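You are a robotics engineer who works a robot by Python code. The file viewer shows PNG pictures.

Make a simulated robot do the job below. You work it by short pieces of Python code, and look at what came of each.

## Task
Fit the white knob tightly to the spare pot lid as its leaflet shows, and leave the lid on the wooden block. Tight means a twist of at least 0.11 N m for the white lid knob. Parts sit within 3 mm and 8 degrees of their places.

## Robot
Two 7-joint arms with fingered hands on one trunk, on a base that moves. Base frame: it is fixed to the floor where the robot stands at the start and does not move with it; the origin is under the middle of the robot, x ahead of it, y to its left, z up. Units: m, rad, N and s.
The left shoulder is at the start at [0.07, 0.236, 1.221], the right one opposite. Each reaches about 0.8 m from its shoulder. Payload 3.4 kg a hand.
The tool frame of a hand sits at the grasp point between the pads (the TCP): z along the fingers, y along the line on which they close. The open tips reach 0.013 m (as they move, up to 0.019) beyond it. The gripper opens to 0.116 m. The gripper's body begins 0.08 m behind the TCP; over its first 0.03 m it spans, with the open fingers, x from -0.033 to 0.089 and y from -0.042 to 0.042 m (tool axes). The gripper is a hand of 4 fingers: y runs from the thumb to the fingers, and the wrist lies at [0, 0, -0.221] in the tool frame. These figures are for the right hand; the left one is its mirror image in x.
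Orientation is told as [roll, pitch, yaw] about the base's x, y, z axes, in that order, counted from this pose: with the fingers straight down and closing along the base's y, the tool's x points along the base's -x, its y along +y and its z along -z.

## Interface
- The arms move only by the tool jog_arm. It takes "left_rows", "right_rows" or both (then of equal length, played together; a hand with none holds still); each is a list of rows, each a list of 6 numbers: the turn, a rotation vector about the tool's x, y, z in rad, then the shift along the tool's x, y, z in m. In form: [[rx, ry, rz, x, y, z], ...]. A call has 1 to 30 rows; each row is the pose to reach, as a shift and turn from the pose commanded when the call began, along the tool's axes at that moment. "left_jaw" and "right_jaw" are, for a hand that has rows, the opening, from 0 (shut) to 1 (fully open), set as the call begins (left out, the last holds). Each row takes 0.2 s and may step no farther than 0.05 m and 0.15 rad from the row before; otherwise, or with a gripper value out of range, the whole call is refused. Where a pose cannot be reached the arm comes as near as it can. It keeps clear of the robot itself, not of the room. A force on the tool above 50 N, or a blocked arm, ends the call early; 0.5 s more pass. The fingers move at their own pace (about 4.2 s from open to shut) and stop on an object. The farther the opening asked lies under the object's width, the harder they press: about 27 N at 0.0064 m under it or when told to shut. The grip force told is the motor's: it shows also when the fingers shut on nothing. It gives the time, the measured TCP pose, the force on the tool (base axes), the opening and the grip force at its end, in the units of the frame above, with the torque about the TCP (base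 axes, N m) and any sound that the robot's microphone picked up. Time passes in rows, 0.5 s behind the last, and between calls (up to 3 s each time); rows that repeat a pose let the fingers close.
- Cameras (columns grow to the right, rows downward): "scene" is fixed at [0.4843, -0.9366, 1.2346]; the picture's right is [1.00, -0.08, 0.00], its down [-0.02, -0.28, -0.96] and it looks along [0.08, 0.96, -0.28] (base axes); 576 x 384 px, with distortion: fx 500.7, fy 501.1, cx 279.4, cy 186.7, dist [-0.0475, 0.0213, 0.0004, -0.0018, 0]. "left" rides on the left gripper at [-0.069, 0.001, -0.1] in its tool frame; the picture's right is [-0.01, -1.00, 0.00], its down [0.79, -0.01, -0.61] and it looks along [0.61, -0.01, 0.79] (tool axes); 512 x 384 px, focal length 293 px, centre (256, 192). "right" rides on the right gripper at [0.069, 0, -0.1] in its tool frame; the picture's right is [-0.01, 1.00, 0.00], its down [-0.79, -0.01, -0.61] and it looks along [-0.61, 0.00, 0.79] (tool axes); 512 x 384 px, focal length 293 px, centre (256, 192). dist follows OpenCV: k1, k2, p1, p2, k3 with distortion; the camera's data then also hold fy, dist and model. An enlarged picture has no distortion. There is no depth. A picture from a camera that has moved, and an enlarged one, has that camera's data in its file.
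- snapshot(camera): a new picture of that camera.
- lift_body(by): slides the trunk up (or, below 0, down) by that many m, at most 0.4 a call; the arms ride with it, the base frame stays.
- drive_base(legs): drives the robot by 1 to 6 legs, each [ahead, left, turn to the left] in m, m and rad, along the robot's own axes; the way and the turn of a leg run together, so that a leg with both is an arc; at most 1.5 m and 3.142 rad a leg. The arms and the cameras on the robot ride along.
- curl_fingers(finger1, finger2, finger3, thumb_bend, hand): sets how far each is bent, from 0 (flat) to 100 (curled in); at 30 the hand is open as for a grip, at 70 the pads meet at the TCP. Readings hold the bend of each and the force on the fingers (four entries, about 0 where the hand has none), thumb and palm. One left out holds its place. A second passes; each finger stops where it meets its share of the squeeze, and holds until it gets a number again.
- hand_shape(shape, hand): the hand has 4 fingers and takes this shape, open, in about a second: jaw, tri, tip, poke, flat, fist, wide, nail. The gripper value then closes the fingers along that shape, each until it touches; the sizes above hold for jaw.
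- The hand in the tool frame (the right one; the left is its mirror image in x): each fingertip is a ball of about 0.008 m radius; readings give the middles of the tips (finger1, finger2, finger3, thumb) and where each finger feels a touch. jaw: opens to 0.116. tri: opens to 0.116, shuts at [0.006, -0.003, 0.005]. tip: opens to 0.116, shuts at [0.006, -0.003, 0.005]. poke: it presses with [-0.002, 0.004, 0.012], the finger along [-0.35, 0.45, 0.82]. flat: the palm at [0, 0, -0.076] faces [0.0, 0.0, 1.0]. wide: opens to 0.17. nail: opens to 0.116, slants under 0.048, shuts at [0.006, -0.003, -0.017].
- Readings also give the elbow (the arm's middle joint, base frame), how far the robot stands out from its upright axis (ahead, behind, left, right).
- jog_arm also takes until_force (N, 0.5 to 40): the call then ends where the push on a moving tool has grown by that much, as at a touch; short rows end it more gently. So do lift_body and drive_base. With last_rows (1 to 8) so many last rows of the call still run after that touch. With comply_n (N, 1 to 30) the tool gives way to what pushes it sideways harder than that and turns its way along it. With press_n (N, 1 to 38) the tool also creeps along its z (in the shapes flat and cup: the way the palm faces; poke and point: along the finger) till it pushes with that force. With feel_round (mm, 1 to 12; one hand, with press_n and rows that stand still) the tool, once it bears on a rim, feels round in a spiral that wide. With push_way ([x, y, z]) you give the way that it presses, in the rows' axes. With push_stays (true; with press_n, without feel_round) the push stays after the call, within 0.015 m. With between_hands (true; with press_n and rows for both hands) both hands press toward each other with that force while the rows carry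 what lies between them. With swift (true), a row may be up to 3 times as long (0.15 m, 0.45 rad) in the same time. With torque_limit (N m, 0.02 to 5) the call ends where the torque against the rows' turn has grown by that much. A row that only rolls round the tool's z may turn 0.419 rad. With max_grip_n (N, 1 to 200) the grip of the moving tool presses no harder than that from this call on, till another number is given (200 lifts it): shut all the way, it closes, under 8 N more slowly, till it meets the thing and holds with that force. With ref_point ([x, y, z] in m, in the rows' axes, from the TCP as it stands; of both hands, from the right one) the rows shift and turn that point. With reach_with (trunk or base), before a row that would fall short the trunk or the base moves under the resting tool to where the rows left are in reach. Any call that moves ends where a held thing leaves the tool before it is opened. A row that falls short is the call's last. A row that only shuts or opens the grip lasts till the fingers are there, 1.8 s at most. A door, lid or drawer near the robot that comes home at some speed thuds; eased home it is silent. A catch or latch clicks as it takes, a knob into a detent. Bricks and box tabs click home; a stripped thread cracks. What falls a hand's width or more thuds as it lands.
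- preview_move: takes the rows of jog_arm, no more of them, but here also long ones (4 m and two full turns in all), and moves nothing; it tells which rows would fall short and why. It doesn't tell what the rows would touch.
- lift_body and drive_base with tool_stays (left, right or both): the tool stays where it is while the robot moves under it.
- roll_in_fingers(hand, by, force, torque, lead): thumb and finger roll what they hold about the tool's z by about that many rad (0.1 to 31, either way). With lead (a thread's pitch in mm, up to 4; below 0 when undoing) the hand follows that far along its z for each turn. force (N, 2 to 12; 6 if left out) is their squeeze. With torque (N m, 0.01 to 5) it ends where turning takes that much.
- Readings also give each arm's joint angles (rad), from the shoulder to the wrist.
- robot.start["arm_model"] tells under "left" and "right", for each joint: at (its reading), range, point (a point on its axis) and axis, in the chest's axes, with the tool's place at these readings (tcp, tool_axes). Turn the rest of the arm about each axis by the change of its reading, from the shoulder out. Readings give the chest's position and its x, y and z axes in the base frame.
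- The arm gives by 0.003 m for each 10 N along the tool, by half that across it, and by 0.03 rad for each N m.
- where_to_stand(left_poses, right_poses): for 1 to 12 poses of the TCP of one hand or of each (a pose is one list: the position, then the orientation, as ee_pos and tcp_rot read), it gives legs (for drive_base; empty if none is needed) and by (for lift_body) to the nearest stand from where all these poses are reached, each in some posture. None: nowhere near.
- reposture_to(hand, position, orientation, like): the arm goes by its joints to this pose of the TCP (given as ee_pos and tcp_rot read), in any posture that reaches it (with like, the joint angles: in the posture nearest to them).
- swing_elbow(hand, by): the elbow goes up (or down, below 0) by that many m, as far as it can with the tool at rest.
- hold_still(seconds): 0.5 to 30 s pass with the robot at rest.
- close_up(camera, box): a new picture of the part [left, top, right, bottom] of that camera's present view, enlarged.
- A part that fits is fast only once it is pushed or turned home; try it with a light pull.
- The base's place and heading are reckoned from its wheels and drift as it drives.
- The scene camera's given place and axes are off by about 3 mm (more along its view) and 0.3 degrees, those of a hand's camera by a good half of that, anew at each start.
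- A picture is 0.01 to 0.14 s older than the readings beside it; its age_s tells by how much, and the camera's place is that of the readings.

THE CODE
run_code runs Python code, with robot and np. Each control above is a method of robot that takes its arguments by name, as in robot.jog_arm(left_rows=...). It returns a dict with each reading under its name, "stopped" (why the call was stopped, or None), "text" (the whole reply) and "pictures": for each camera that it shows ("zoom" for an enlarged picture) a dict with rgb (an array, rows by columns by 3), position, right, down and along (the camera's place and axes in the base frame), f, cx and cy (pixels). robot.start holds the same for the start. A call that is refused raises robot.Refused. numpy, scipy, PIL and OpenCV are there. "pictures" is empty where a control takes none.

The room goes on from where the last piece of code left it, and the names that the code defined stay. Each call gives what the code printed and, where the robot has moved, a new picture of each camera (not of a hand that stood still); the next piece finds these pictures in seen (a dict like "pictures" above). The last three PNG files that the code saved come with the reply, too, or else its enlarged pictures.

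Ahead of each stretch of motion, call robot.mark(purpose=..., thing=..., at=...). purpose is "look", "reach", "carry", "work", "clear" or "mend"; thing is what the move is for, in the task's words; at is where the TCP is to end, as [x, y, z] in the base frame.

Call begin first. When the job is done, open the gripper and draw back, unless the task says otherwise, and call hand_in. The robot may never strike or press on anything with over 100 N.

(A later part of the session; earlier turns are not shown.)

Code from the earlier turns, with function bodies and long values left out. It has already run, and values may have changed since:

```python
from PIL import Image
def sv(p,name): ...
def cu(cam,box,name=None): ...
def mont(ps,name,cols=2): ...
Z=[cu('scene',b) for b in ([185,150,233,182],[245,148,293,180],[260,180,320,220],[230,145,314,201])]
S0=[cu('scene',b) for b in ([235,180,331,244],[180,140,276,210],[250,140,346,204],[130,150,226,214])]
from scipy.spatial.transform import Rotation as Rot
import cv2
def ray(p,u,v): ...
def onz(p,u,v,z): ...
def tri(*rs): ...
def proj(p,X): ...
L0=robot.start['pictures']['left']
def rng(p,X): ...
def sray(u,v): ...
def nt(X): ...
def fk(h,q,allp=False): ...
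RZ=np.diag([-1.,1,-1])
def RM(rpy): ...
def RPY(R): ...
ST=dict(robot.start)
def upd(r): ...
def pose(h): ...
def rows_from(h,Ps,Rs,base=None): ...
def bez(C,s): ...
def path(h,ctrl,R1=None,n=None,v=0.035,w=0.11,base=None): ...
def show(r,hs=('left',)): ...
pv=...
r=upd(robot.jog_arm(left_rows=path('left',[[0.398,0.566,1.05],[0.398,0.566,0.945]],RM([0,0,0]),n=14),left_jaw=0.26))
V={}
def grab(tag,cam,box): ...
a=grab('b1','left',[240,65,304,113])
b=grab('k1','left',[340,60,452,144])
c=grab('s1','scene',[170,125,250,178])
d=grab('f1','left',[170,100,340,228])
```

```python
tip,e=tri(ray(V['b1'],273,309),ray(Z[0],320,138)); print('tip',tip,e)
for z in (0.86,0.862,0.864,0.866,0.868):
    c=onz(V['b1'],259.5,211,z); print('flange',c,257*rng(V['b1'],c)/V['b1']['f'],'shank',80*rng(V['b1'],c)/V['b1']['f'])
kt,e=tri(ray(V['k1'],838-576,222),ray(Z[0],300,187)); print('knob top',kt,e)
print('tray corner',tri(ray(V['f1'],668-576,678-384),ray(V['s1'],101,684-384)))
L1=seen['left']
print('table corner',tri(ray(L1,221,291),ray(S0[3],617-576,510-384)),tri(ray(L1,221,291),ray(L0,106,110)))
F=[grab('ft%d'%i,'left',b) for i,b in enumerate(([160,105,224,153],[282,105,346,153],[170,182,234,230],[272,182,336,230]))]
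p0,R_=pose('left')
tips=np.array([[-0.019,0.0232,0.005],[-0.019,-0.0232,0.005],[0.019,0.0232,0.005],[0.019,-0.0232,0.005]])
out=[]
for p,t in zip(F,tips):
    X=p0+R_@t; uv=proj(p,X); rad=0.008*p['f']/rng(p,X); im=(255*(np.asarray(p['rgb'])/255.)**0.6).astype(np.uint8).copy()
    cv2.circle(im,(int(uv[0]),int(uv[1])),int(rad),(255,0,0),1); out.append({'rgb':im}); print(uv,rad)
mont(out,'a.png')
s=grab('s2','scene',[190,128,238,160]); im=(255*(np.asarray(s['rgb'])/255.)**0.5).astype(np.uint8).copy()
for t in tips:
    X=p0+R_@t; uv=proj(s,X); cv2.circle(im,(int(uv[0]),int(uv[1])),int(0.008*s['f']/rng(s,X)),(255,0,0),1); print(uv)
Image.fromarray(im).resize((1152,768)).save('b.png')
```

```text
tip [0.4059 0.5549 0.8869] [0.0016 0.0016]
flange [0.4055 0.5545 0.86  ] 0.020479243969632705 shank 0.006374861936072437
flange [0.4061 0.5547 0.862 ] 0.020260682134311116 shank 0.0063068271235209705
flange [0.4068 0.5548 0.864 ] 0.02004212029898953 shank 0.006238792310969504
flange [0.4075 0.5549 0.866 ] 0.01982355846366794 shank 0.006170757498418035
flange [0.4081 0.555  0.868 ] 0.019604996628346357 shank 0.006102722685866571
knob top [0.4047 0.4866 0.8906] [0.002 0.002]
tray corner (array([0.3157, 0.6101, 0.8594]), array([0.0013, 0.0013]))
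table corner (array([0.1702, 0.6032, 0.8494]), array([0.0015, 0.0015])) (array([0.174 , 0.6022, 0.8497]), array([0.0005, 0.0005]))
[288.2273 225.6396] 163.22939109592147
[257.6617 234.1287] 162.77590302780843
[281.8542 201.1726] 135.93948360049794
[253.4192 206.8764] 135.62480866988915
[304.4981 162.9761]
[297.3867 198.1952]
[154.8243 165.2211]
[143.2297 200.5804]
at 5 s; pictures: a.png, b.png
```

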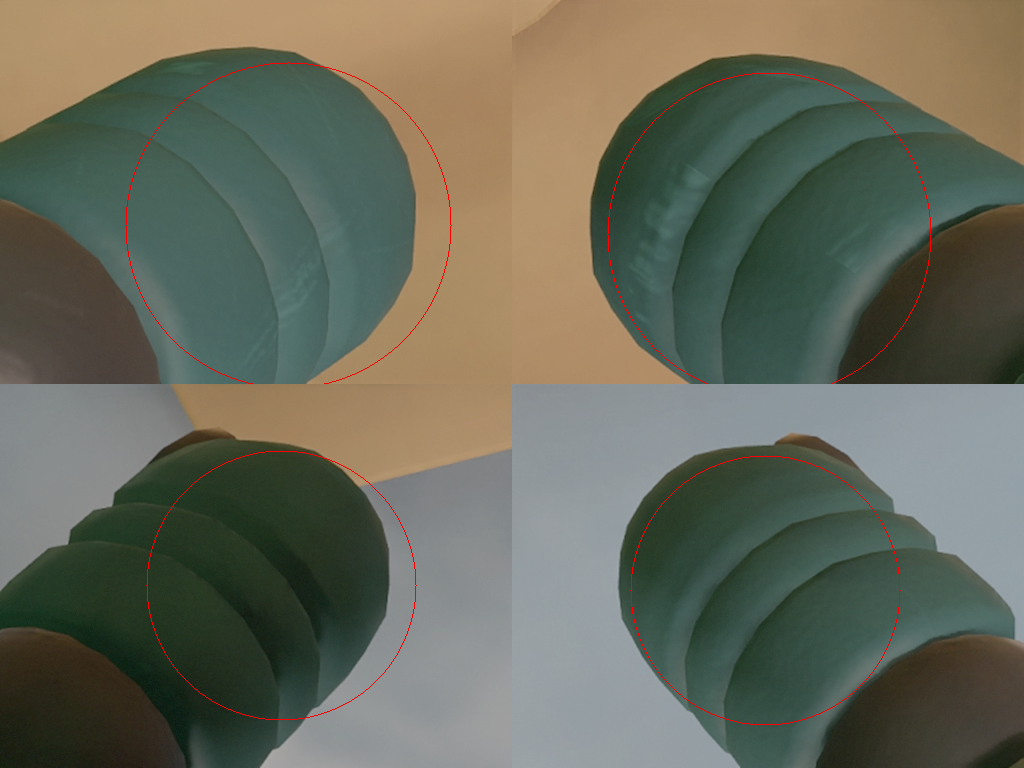

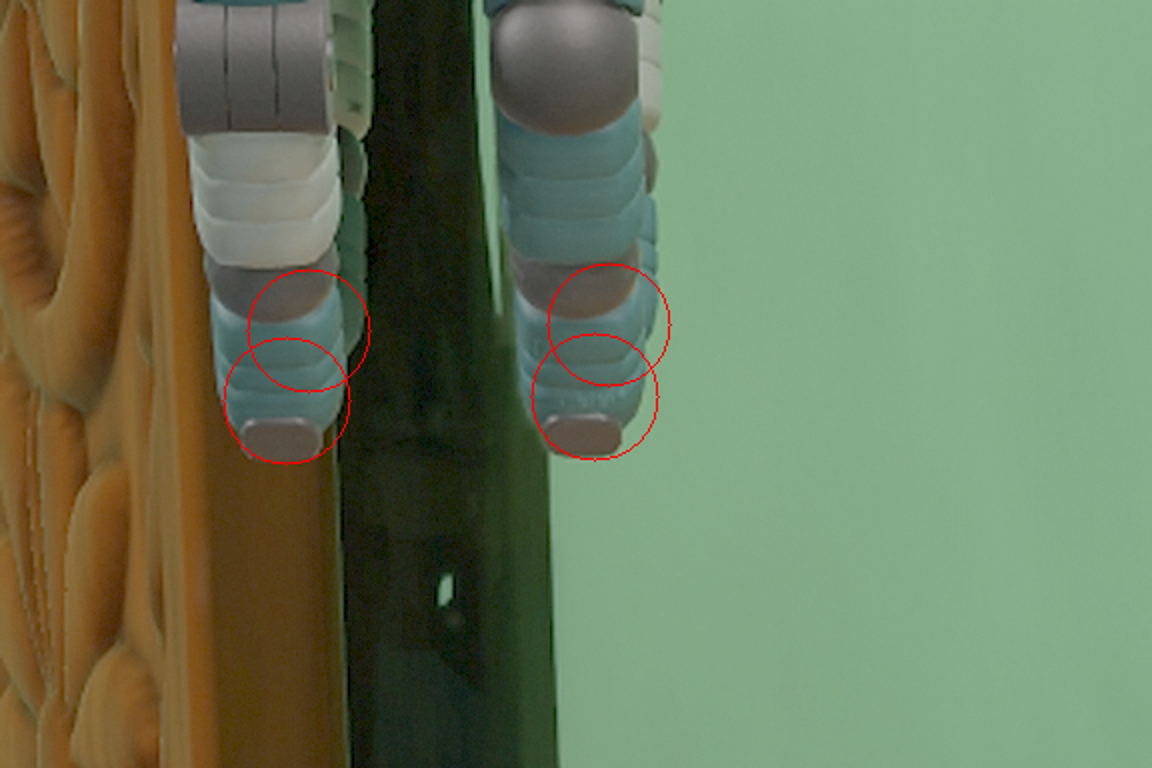

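```python
MOUNT={}
for h,t in (('left',[-0.069,0.001,-0.1]),('right',[0.069,0,-0.1])):
    p=robot.start['pictures'][h]; MOUNT[h]=(np.array(t),RZ.T@np.array([p['right'],p['down'],p['along']]).T)
def tool_of(p,h):
    Rc=np.array([p['right'],p['down'],p['along']]).T
    R=Rot.from_matrix(Rc@np.linalg.inv(MOUNT[h][1])).as_matrix(); return np.array(p['position'])-R@MOUNT[h][0],R
DIFF={'left':[],'right':[]}
def cpose(h):
    p=cu(h,[200,150,312,234]); P,R=tool_of(p,h); DIFF[h].append(R.T@(pose(h)[0]-P)); return P,R
P,R_=cpose('left'); print(P,RPY(R_))
tg=P+[-0.0107,-0.0113,-0.0655]
r=upd(robot.jog_arm(left_rows=path('left',[tg+[0,0,0.04],tg],RM([0,0,0]),n=8,base=(P,RM([0,0,0]))),left_jaw=0.14)); show(r)
P,R_=cpose('left'); print(tg,P,RPY(R_),DIFF)
a=grab('b2','left',[200,75,312,159]); c=grab('s3','scene',[185,150,233,182]); mont([a,c],'a.png')
```

```text
[0.399  0.5648 0.9475] [-0.0019  0.0015  0.0003]
t 7.0 stopped None
   left_ee_pos: [0.3875, 0.5529, 0.8822]
   left_tcp_rot: [-0.001, 0.004, 0.0]
   left_wrist_force: [0.1, 0.3, -0.6]
   left_moment: [-0.01, 0.01, 0.04]
   left_finger_gap: 0.0175
   left_grasp_force: 0.1
   left_shape: tip
   left_bend: [65.0, 65.0, 65.0, 64.0]
   left_finger forces: [0.1, 0.0, 0.0, 0.1, 0.0, 0.0]
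   left_fingertips: [[-0.019, 0.0162, 0.004], [0.0188, 0.0158, 0.0032], [0.0184, -0.016, 0.0039], [-0.0188, -0.0159, 0.0041]]
   left_joint angles: [0.258, 1.538, -0.585, 1.504, -1.581, 1.244, -1.621]
   left_elbow: [0.1001, 0.5101, 1.2006]
   left joints allow a turn about the tool's z of: [1.396, -4.538]
   robot x, y, heading: [0.0008, 0.0006, 0.003]
   chest position: [0.0024, 0.0031, 1.2213]
[0.3883 0.5535 0.882 ] [0.3865 0.5536 0.8813] [-0.0026  0.0033 -0.0007] {'left': [array([0.0017, 0.0008, 0.0004]), array([-0.001 , -0.0007, -0.0009])], 'right': []}
at 7 s; pictures: scene, left, a.png
```

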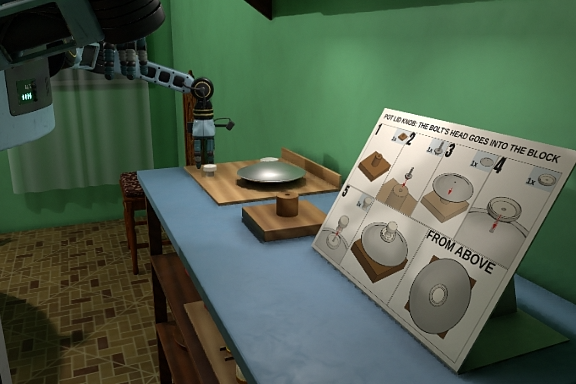

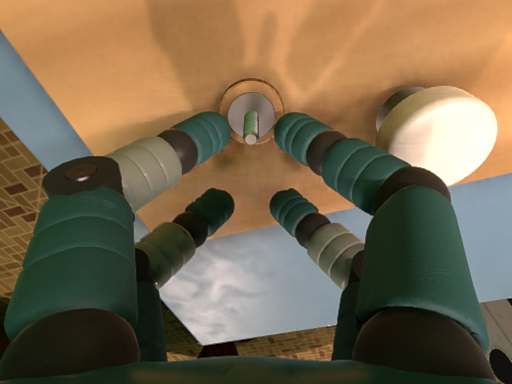

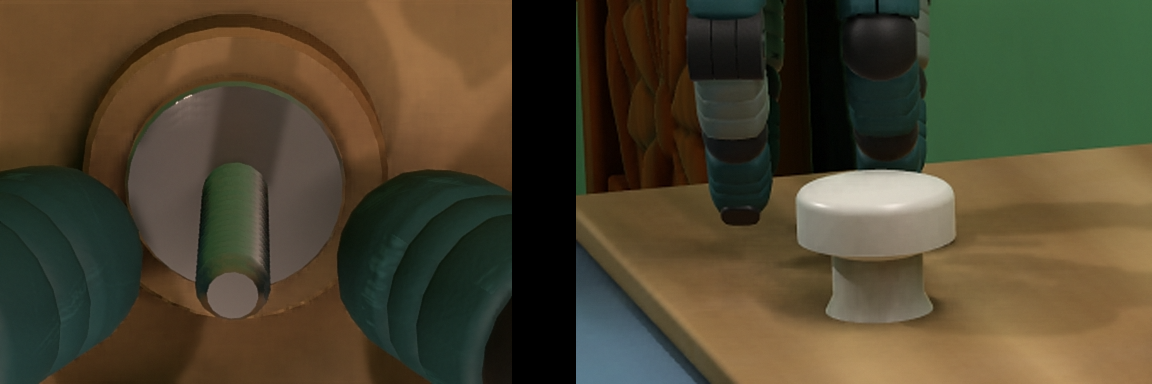

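```python
def rel(h,d,rv=(0,0,0),n=2,hold=0):
    R=pose(h)[1]; row=np.r_[R.T@np.asarray(rv,float),R.T@np.asarray(d,float)]
    return [list(map(float,row*(i+1)/n)) for i in range(n)]+[list(map(float,row))]*hold
r=upd(robot.jog_arm(left_rows=rel('left',[0.002,0.0004,0],n=1))); 
P,R_=cpose('left'); print(r['left_ee_pos'],P,RPY(R_))
a=grab('b3','left',[200,75,312,159]); c=grab('s4','scene',[185,150,233,182]); mont([a,c],'a.png')
```

```text
[0.3887, 0.5541, 0.882] [0.3896 0.5544 0.8822] [-0.0014  0.0018 -0.002 ]
at 8 s; pictures: scene, a.png
```

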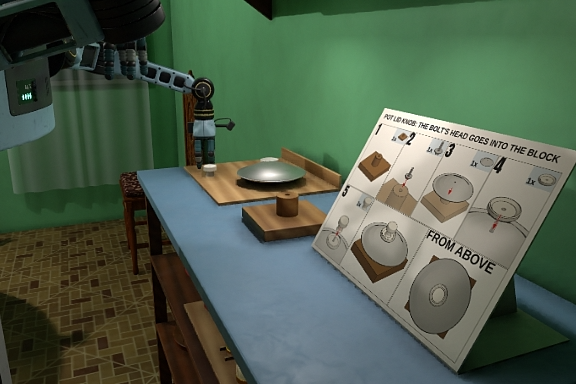

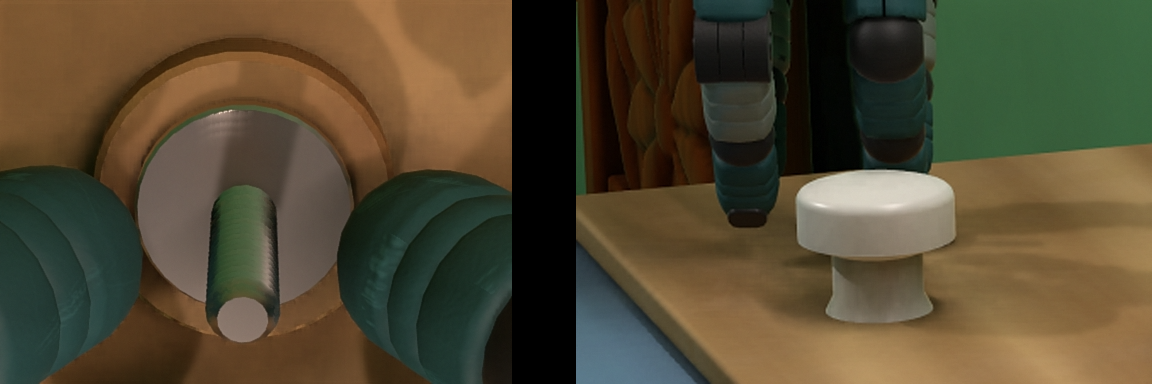

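```python
r=upd(robot.jog_arm(left_rows=[[0]*6],left_jaw=0.0,max_grip_n=14)); show(r)
a=grab('b4','left',[200,75,312,159]); c=grab('s5','scene',[185,150,233,182]); mont([a,c],'a.png')
```

```text
t 9.3 stopped None
   left_ee_pos: [0.3888, 0.5542, 0.882]
   left_tcp_rot: [-0.001, 0.002, 0.0]
   left_wrist_force: [0.7, -0.6, -0.5]
   left_mean force: [0.03, 0.04, 0.07]
   left_moment: [0.0, 0.02, -0.02]
   left_finger_gap: 0.0029
   left_grasp_force: 6.9
   left_shape: tip
   left_bend: [70.0, 71.0, 71.0, 68.0]
   left_finger forces: [6.3, 0.1, 0.0, 0.0, 6.7, 0.1]
   left_fingertips: [[-0.0193, 0.0081, 0.0042], [0.0187, 0.0063, 0.0048], [0.0198, -0.0065, 0.0052], [-0.0187, -0.0086, 0.0035]]
   left_touch: [[-0.0162, 0.002, 0.0036], -, -, [-0.0187, -0.0025, 0.0046]]
   left_joint angles: [0.265, 1.525, -0.579, 1.494, -1.592, 1.255, -1.625]
   left_elbow: [0.0996, 0.5091, 1.1975]
   left joints allow a turn about the tool's z of: [1.396, -4.538]
   robot x, y, heading: [0.0008, 0.0006, 0.003]
   chest position: [0.0024, 0.0031, 1.2213]
at 9 s; pictures: scene, left, a.png
```

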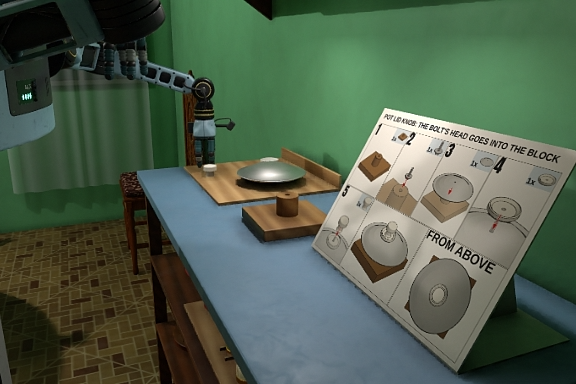

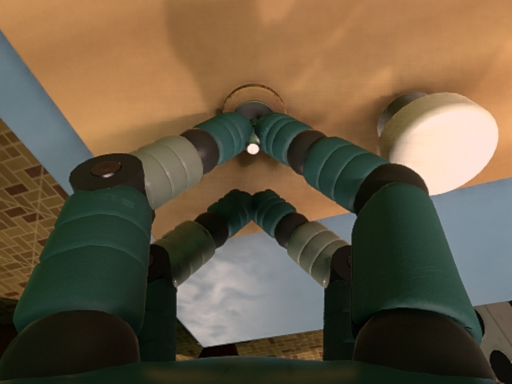

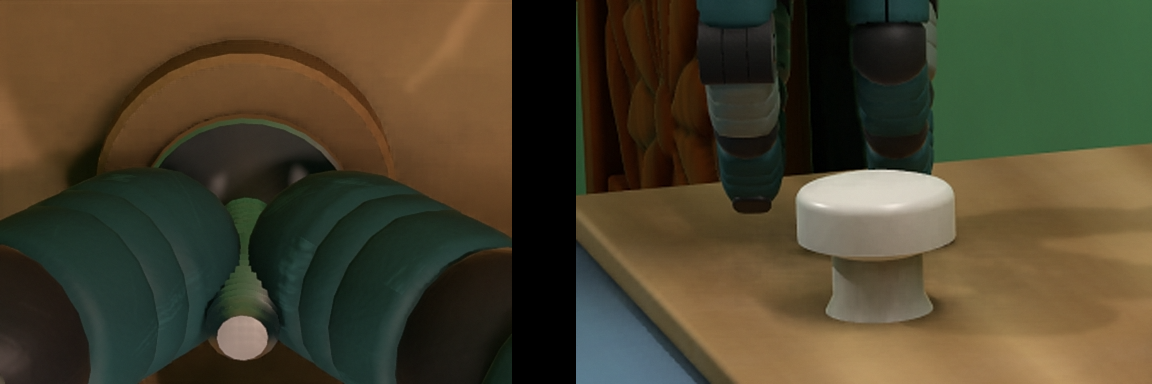

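```python
robot.mark(purpose='carry',thing='bolt',at=[0.569,0.085,0.94])
r=upd(robot.jog_arm(left_rows=rel('left',[0,0,0.007],n=2))); show(r)
a=grab('b5','left',[200,75,312,159]); c=grab('s6','scene',[185,150,233,182]); mont([a,c],'a.png')
```

```text
t 10.1 stopped None
   left_ee_pos: [0.388, 0.5542, 0.8888]
   left_tcp_rot: [-0.001, 0.002, 0.0]
   left_wrist_force: [0.6, 0.5, -1.0]
   left_moment: [-0.03, -0.01, -0.01]
   left_finger_gap: 0.0029
   left_grasp_force: 6.5
   left_shape: tip
   left_bend: [70.0, 71.0, 71.0, 68.0]
   left_finger forces: [5.8, 0.1, 0.0, 0.0, 6.0, 0.0]
   left_fingertips: [[-0.0193, 0.0081, 0.0042], [0.0187, 0.0063, 0.0048], [0.0198, -0.0065, 0.0052], [-0.0187, -0.0086, 0.0035]]
   left_touch: [[-0.0179, 0.0023, 0.0038], -, -, [-0.0181, -0.003, 0.0047]]
   left_joint angles: [0.269, 1.541, -0.574, 1.504, -1.581, 1.264, -1.623]
   left_elbow: [0.1, 0.5099, 1.2021]
   left joints allow a turn about the tool's z of: [1.396, -4.538]
   robot x, y, heading: [0.0008, 0.0006, 0.003]
   chest position: [0.0023, 0.003, 1.2213]
at 10 s; pictures: scene, left, a.png
```

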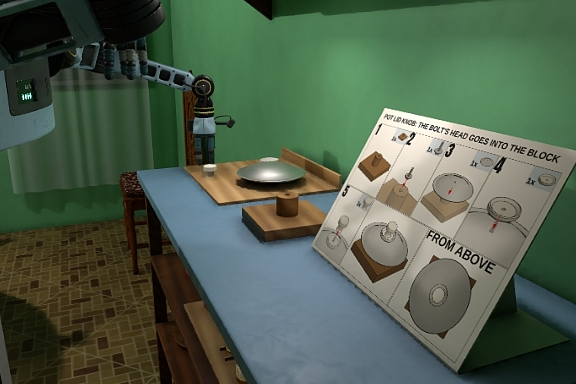

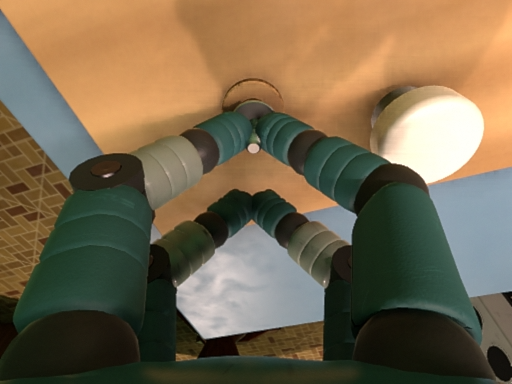

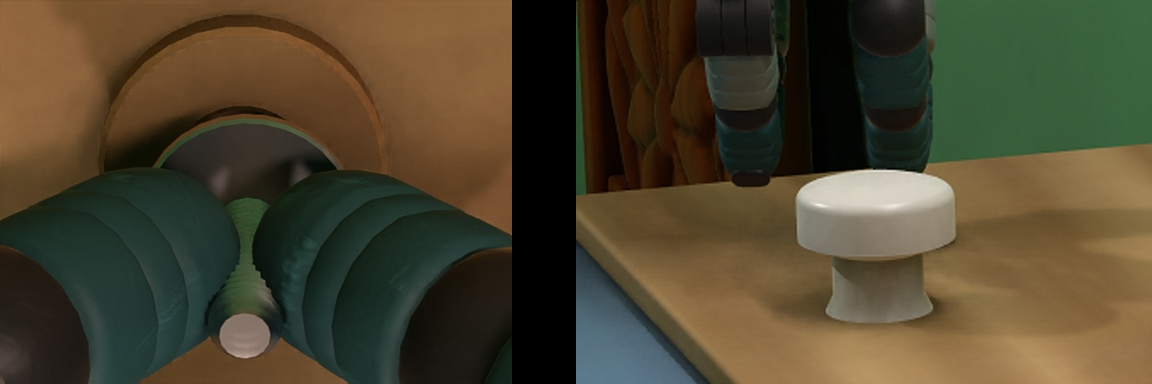

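```python
P=np.array([0.3885,0.5542,0.8889]); R0z=RM([0,0,0])
tg=np.array([0.5695,0.0845,0.985])
r=upd(robot.jog_arm(left_rows=path('left',[P+[0,0,0.13],[0.46,0.48,1.02],[0.56,0.2,1.01],tg],R0z,n=22,base=(P,R0z)))); show(r)
P,R_=cpose('left'); print(P,RPY(R_))
a=grab('b6','left',[200,75,312,159]); b=grab('b7','left',[188,40,316,136]); c=grab('s7','scene',[258,160,318,200]); d=grab('s8','scene',[273,160,303,180])
mont([a,b,c,d],'a.png')
```

```text
t 15.6 stopped None
   left_ee_pos: [0.5686, 0.0836, 0.9849]
   left_tcp_rot: [0.001, 0.002, 0.0]
   left_wrist_force: [-0.6, -0.2, 0.2]
   left_moment: [0.0, 0.03, 0.0]
   left_finger_gap: 0.0029
   left_grasp_force: 6.5
   left_shape: tip
   left_bend: [70.0, 71.0, 71.0, 68.0]
   left_finger forces: [5.4, 0.0, 0.0, 0.0, 5.5, 0.1]
   left_fingertips: [[-0.019, 0.0064, 0.0038], [0.0187, 0.0063, 0.0048], [0.0198, -0.0065, 0.0052], [-0.0187, -0.0086, 0.0035]]
   left_touch: [[-0.017, 0.002, 0.0048], -, -, [-0.0171, -0.0027, 0.0035]]
   left_joint angles: [1.312, 0.255, -1.169, 1.131, -1.944, 1.754, -0.78]
   left_elbow: [0.3365, 0.2792, 1.1631]
   left joints allow a turn about the tool's z of: [2.094, -4.014]
   robot x, y, heading: [0.0008, 0.0006, 0.003]
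   chest position: [0.0046, 0.0002, 1.2205]
[0.5689 0.0854 0.9843] [-0.0013  0.002  -0.0015]
at 16 s; pictures: scene, left, a.png
```

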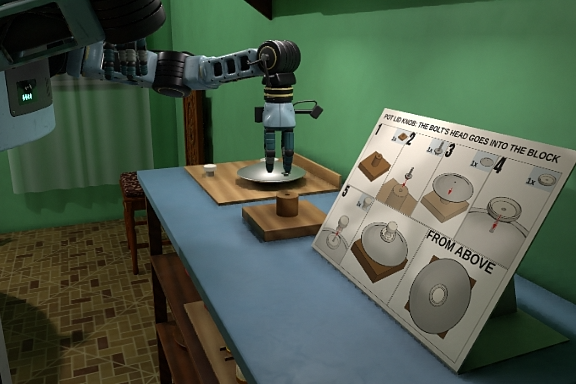

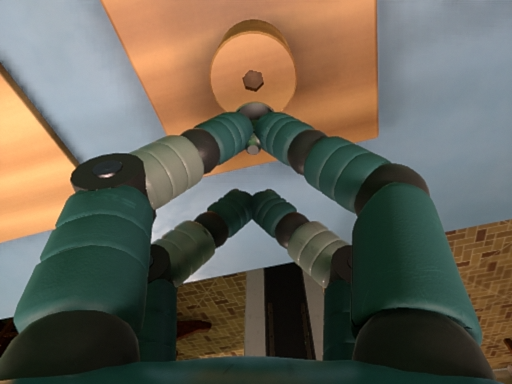

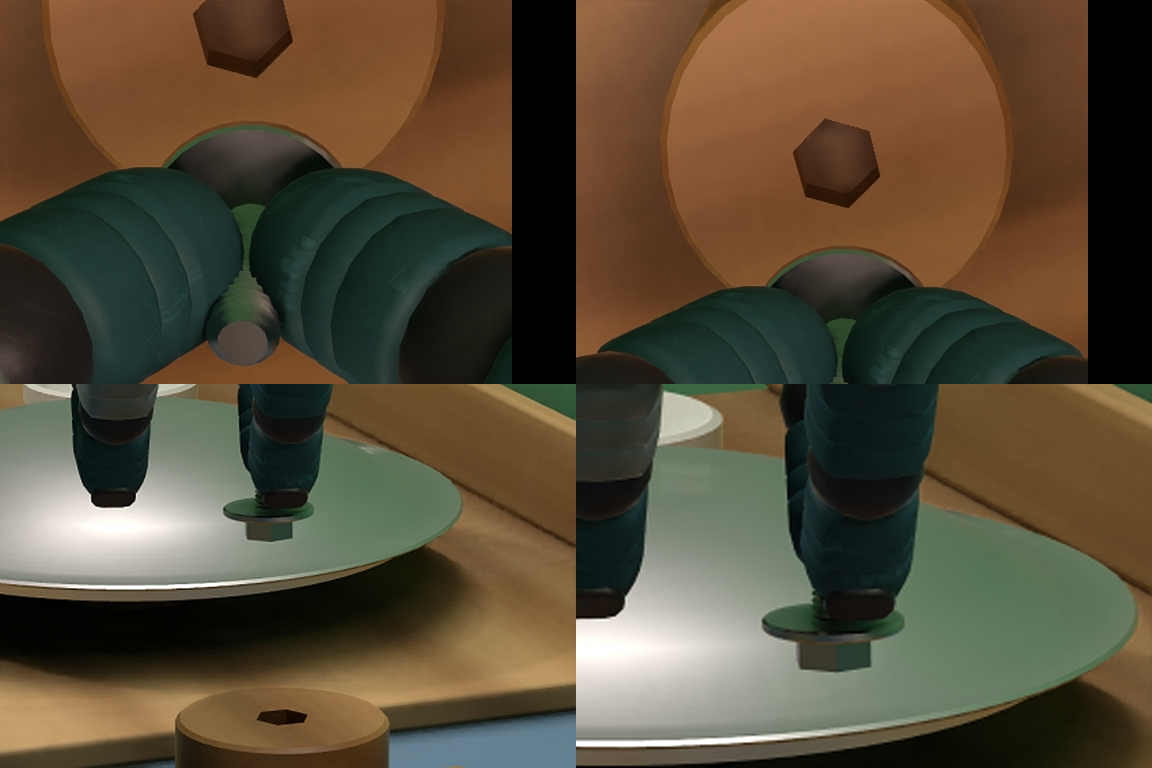

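```python
def gam(p,g=0.55,k=1):
    im=(255*(np.asarray(p['rgb'])/255.)**g).astype(np.uint8)
    if k!=1: im=cv2.resize(im,None,fx=k,fy=k,interpolation=cv2.INTER_CUBIC)
    return {'rgb':im}
a=grab('s9','scene',[277,168,295,180]); b=grab('s10','scene',[277,189,295,201]); c=grab('b8','left',[233,65,273,95]); d=grab('b9','left',[215,98,295,158])
mont([gam(a),gam(b),gam(c),gam(d)],'a.png')
for p in (a,b,c,d): print(p['f'],p['cx'],p['cy'])
```

```text
7535.9 188.7 383.3
7535.9 188.7 67.1
3754.7 294.4 1625.6
1877.4 262.4 601.6
at 16 s; pictures: a.png
```

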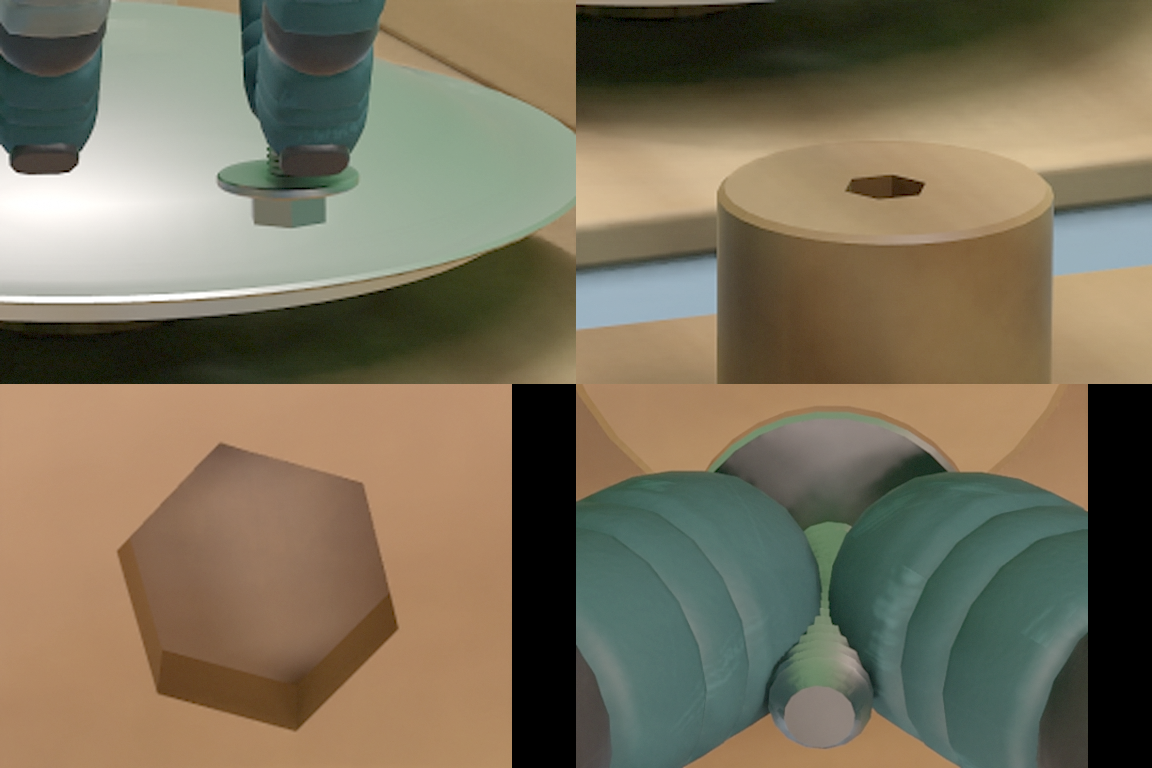

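```python
hx=[(221,442),(363,483),(398,628),(297,731),(157,693),(117,551)]
hc=np.mean(hx,0)-[0,384]
so,e=tri(ray(V['b8'],*hc),ray(V['s10'],885.3-576,186.5)); print('socket',so,e)
H=np.array([onz(V['b8'],u,v-384,so[2]) for u,v in hx]); c=H.mean(0); print(c,np.linalg.norm(H-c,axis=1),np.degrees(np.arctan2((H-c)[:,1],(H-c)[:,0]))%60)
g=np.asarray(V['s9']['rgb']).astype(float)
for row in (205,212,219):
    pr=g[row-2:row+3,240:340].mean(0); gr=np.linalg.norm(np.diff(pr,axis=0),axis=1)
    ed=[]
    for lo,hi in ((6,20),(43,57),(79,92)):
        w=gr[lo:hi]**2; ed.append(241+(np.arange(lo,hi)*w).sum()/w.sum())
    print(row,np.round(ed,2))
def ony(p,u,v,y):
    o,d=ray(p,u,v); return o+d*(y-o[1])/d[1]
print('scene: socket',ony(V['s10'],885.3-576,186.5,c[1]),'head bottom',ony(V['s9'],289,217.5,c[1]),'flange top',ony(V['s9'],288,175,c[1]))
# flange arc in hand camera
from scipy.optimize import least_squares
def fitc(X,r=None):
    X=np.asarray(X)[:,:2]
    if r is None:
        s=least_squares(lambda q:np.linalg.norm(X-q[:2],axis=1)-q[2],np.r_[X.mean(0),0.01],loss='soft_l1',f_scale=2e-4)
    else: s=least_squares(lambda q:np.linalg.norm(X-q[:2],axis=1)-r,X.mean(0)-[0.005,0],loss='soft_l1',f_scale=2e-4)
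    return s.x,np.abs(s.fun).mean()
zf=ony(V['s9'],288,175,c[1])[2]
arc=[(709,471),(740,440),(785,418),(832,411),(880,420),(920,441),(951,472)]
print('flange',fitc([onz(V['b9'],u-576,v-384,zf-0.001) for u,v in arc],0.01))
print('tip',onz(V['b9'],819.5-576,716-384,zf+0.022),'shank base',onz(V['b9'],828-576,522-384,zf))
```

```text
socket [0.5885 0.0873 0.92  ] [0.0002 0.0002]
[0.5886 0.0873 0.92  ] [0.0062 0.0062 0.0062 0.0062 0.0062 0.0062] [14.8575 15.348  15.4116 15.6294 15.0327 15.4902]
205 [252.32 290.8  326.03]
212 [252.62 291.22 326.11]
219 [253.46 291.96 326.16]
scene: socket [0.5883 0.0873 0.9201] head bottom [0.5852 0.0873 0.9623] flange top [0.5851 0.0873 0.9685]
flange (array([0.5844, 0.0864]), np.float64(4.748405120846348e-05))
tip [0.5854 0.0869 0.9905] shank base [0.5875 0.0865 0.9685]
at 16 s; pictures: none, as the robot has not moved
```

```python
r=upd(robot.jog_arm(left_rows=rel('left',[0.0031,0.0010,-0.040],rv=[0.015,0.006,-0.192],n=5),ref_point=[-0.0165,0,0.0223])); show(r)
P,R_=cpose('left'); print(P,RPY(R_))
a=grab('s11','scene',[277,186,295,198]); d=grab('b10','left',[188,60,324,162])
mont([gam(a),gam(d,0.8)],'a.png'); sv(gam(a,k=2),'b.png'); print(a['cx'],a['cy'],proj(a,[0.5883,0.0873,0.9201]))
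```

```text
t 17.1 stopped None
   left_ee_pos: [0.5718, 0.0889, 0.9442]
   left_tcp_rot: [0.017, 0.006, -0.19]
   left_wrist_force: [-0.3, 0.2, -0.9]
   left_moment: [-0.01, 0.02, 0.02]
   left_finger_gap: 0.0029
   left_grasp_force: 5.9
   left_shape: tip
   left_bend: [70.0, 71.0, 71.0, 68.0]
   left_finger forces: [5.4, 0.0, 0.1, 0.1, 5.6, 0.1]
   left_fingertips: [[-0.019, 0.0064, 0.0038], [0.0187, 0.0063, 0.0048], [0.0198, -0.0065, 0.0052], [-0.0187, -0.0086, 0.0035]]
   left_touch: [[-0.0174, 0.0026, 0.0041], -, -, [-0.017, -0.0033, 0.0033]]
   left_joint angles: [1.272, 0.246, -1.229, 1.084, -1.967, 1.674, -0.993]
   left_elbow: [0.332, 0.2775, 1.152]
   left joints allow a turn about the tool's z of: [1.92, -4.189]
   robot x, y, heading: [0.0008, 0.0006, 0.003]
   chest position: [0.0045, 0.0003, 1.2205]
[0.5737 0.0886 0.944 ] [ 0.017   0.0029 -0.1926]
188.7 111.9 [309.2367 231.2513]
at 17 s; pictures: scene, left, a.png, b.png
```

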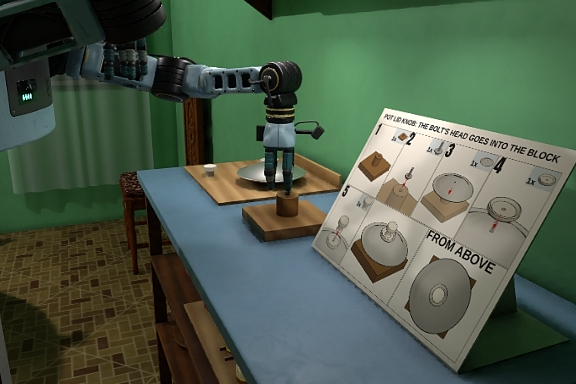

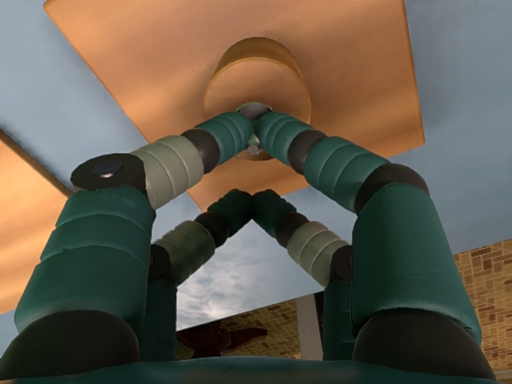

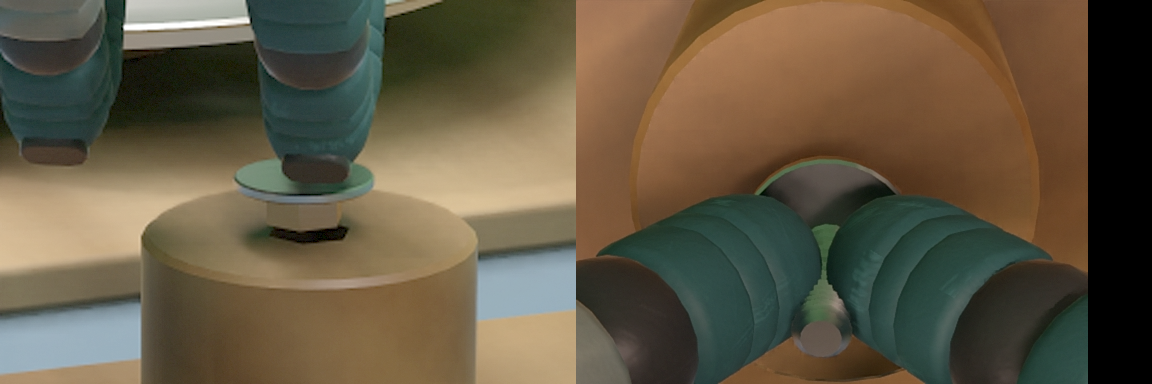

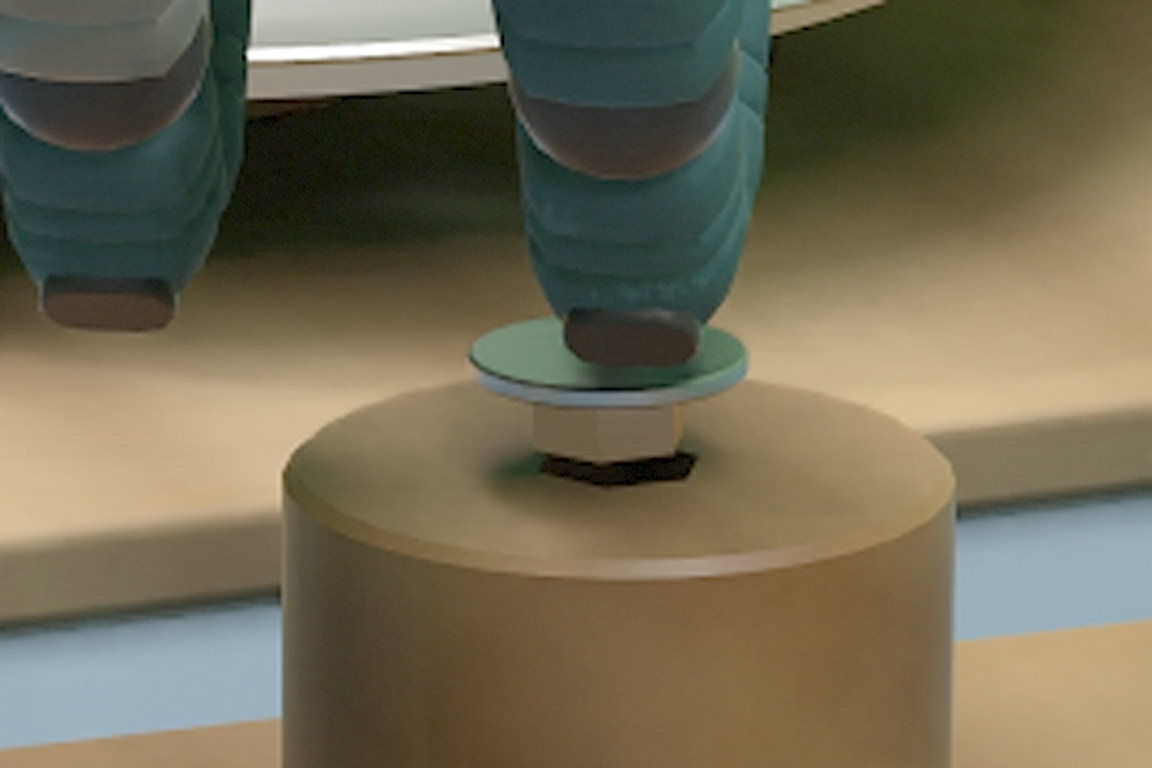

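```python
from scipy.ndimage import map_coordinates, gaussian_filter
def edgefit(p,c,rad,angs,w=0.001,z=None,fixr=False,sig=1.0,draw=None):
    g=gaussian_filter(np.asarray(p['rgb']).astype(float),(sig,sig,0)); z=c[2] if z is None else z
    pts=[]; rs=np.linspace(rad-w,rad+w,81)
    for a in np.radians(angs):
        X=np.c_[c[0]+rs*np.cos(a),c[1]+rs*np.sin(a),np.full(81,z)]; uv=proj(p,X)
        if uv.min()<1 or uv[:,0].max()>g.shape[1]-2 or uv[:,1].max()>g.shape[0]-2: continue
        pr=np.array([map_coordinates(g[...,k],[uv[:,1]-.5,uv[:,0]-.5],order=1) for k in range(3)]).T
        gr=gaussian_filter(np.linalg.norm(np.gradient(pr,axis=0),axis=1),2); pts.append(X[np.argmax(gr)])
    pts=np.array(pts)
    if fixr: s=least_squares(lambda q:np.linalg.norm(pts[:,:2]-q[:2],axis=1)-rad,np.array(c[:2]),loss='cauchy',f_scale=1e-4,x_scale=1e-3,gtol=1e-14)
    else: s=least_squares(lambda q:np.linalg.norm(pts[:,:2]-q[:2],axis=1)-q[2],np.r_[c[:2],rad],loss='cauchy',f_scale=1e-4,x_scale=1e-3,gtol=1e-14)
    if draw is not None:
        for u,v in proj(p,pts): cv2.circle(draw,(int(u),int(v)),1,(255,0,0),-1)
    return s.x,np.median(np.abs(s.fun))
def boltoff(tag):
    d=grab(tag,'left',[184,56,328,164]); im=gam(d,0.8)['rgb'].copy()
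    c0=onz(d,*((np.array([257,113])-[184,56])*512/144),0.919)
    q,e=edgefit(d,c0,0.024,np.r_[50:85:2,-105:-70:2,155:185:2],w=0.002,fixr=True)
    q,e=edgefit(d,np.r_[q[:2],0.919],0.024,np.r_[50:85:2,-105:-70:2,155:185:2],w=0.0006,draw=im); print('post',q,e)
    q2,e=edgefit(d,np.r_[q[:2],0.92],0.0228,np.r_[-100:80:3],w=0.0006,draw=im); print('post top',q2,e)
    return d,im,q2
d,im,q=boltoff('b11')
zf=ony(V['s11'],304.3,177,0.0873)[2]; print(zf)
f,e=edgefit(d,np.r_[q[:2]+[-0.001,0.001],zf-0.0012],0.01,np.r_[-58:38:2],w=0.001,fixr=True,draw=im); print('flange',f,e,q[:2]-f)
print('tip',onz(V['b10'],821.5-576,339,zf+0.022))
Image.fromarray(im).resize((1024,768)).save('a.png')
```

```text
post [0.5902 0.086  0.0242] 4.276171904325776e-05
post top [0.5902 0.086  0.0232] 3.4394563488490335e-05
0.9281987296394512
flange [0.5892 0.0867] 3.319071468327155e-05 [ 0.001  -0.0007]
tip [0.5902 0.0868 0.9502]
at 17 s; pictures: a.png
```

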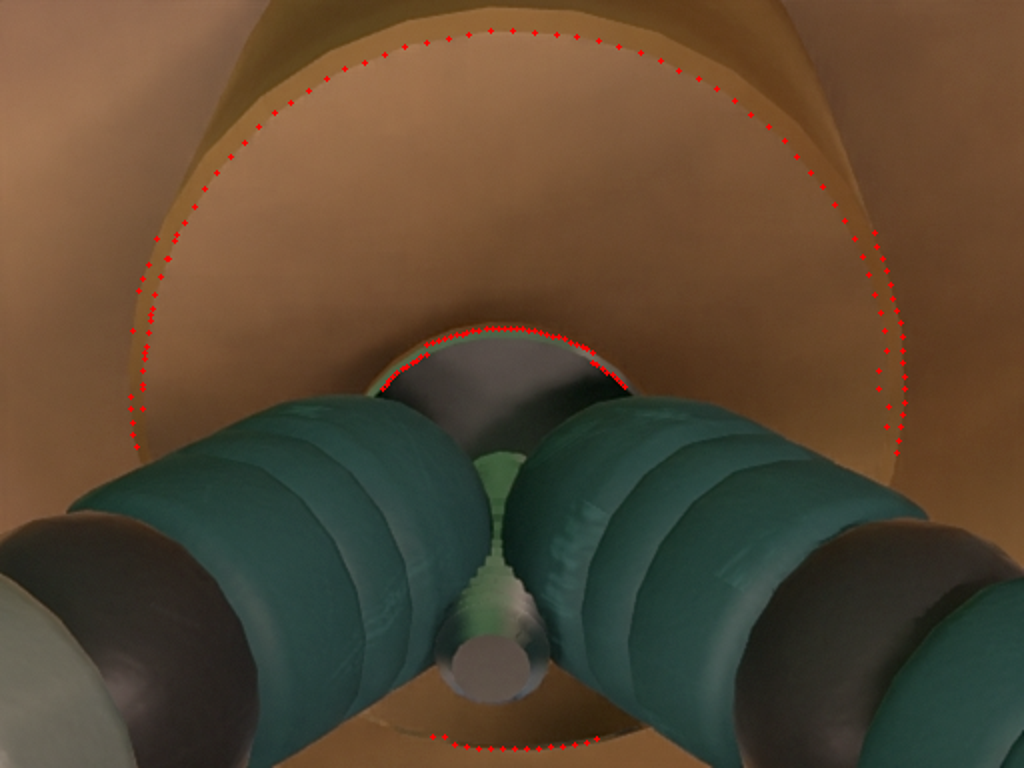

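```python
r=upd(robot.jog_arm(left_rows=rel('left',[0.00075,-0.0007,-0.0008],n=1))); print(r['left_ee_pos'],r['left_wrist_force'])
def chk(zf):
    a=grab('s12','scene',[277,186,295,198]); sv(gam(a,k=2),'b.png')
    d,im,q=boltoff('b12')
    f,e=edgefit(d,np.r_[q[:2],zf-0.0012],0.01,np.r_[-58:38:2],w=0.001,fixr=True,draw=im); print('flange',f,e,(q[:2]-f)*1000)
chk(0.9274)
```

```text
[0.573, 0.0888, 0.9439] [0.7, 0.1, -0.5]
post [0.5932 0.0853 0.0238] 0.0002476942385244152
post top [0.5924 0.0856 0.0231] 0.0001879594763053976
flange [0.5915 0.086 ] 0.00010890283979438434 [ 0.9291 -0.4285]
at 18 s; pictures: scene, b.png
```

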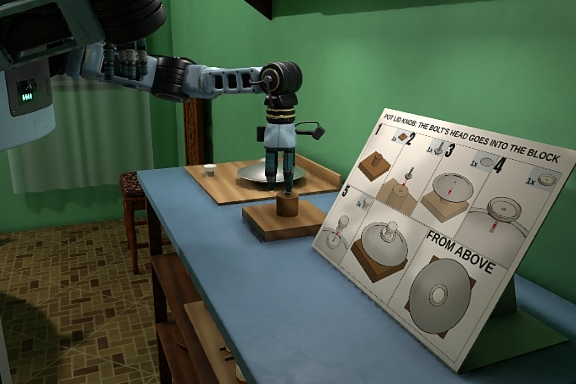

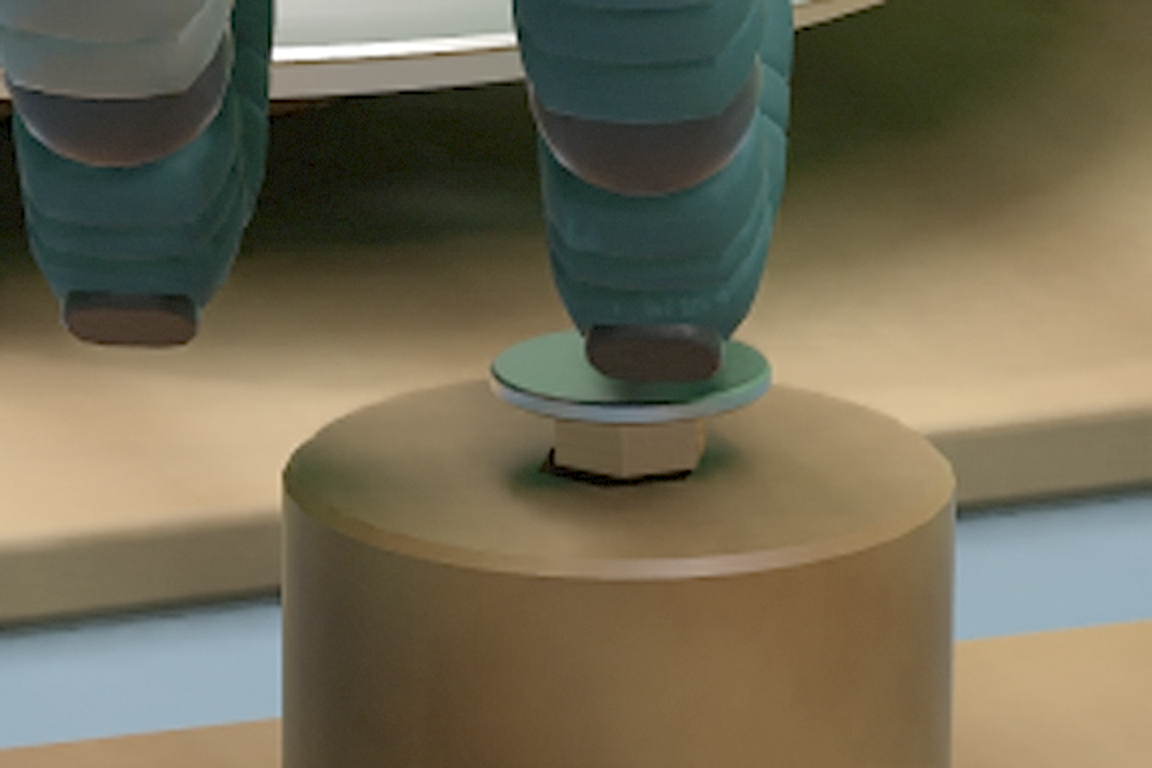

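```python
def boltoff(tag):
    d=grab(tag,'left',[184,56,328,164]); im=gam(d,0.8)['rgb'].copy()
    best=None
    for dv in (112,115,118,121):
        c0=onz(d,*((np.array([256,dv])-[184,56])*512/144),0.92); q=np.r_[c0[:2],0.0232]
        for w in (0.0007,0.0005,0.0004): q,e=edgefit(d,np.r_[q[:2],0.92],0.0232,np.r_[-100:80:3,155:185:3],w=w)
        if best is None or e<best[1]: best=(q,e)
    print('post top',best); return d,im,best[0]
chk(0.9272)
```

```text
post top (array([0.5905, 0.0866, 0.0233]), np.float64(3.0109278115378335e-05))
flange [0.591  0.0864] 3.2187732255939405e-05 [-0.4377  0.235 ]
at 18 s; pictures: b.png
```

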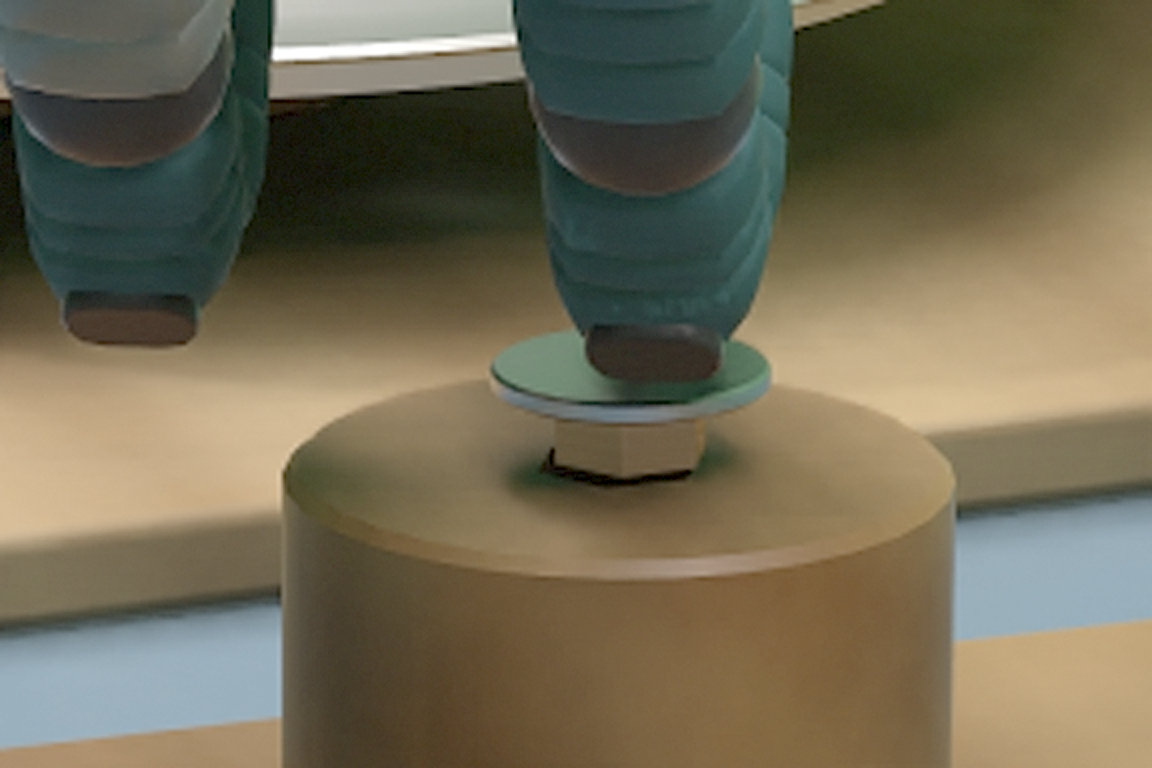

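```python
def relrows(h,ds,rvs=None):
    R=pose(h)[1]; rvs=rvs if rvs is not None else [[0,0,0]]*len(ds)
    return [list(map(float,np.r_[R.T@np.asarray(rv,float),R.T@np.asarray(d,float)])) for d,rv in zip(ds,rvs)]
r=upd(robot.jog_arm(left_rows=relrows('left',[[-0.0005,0.00015,0],[-0.0005,0.00015,-0.0004],[-0.0005,0.00015,-0.0012]]))); print(r['left_ee_pos'],r['left_wrist_force'],r['left_finger forces'])
chk(0.926)
```

```text
[0.5733, 0.0896, 0.9425] [0.2, 0.2, -0.2] [5.3, 0.0, 0.1, 0.1, 5.5, 0.0]
post top (array([0.5907, 0.0865, 0.0232]), np.float64(2.3409290327396082e-05))
flange [0.5904 0.0868] 3.90863539289979e-05 [ 0.3607 -0.2518]
at 19 s; pictures: scene, b.png
```

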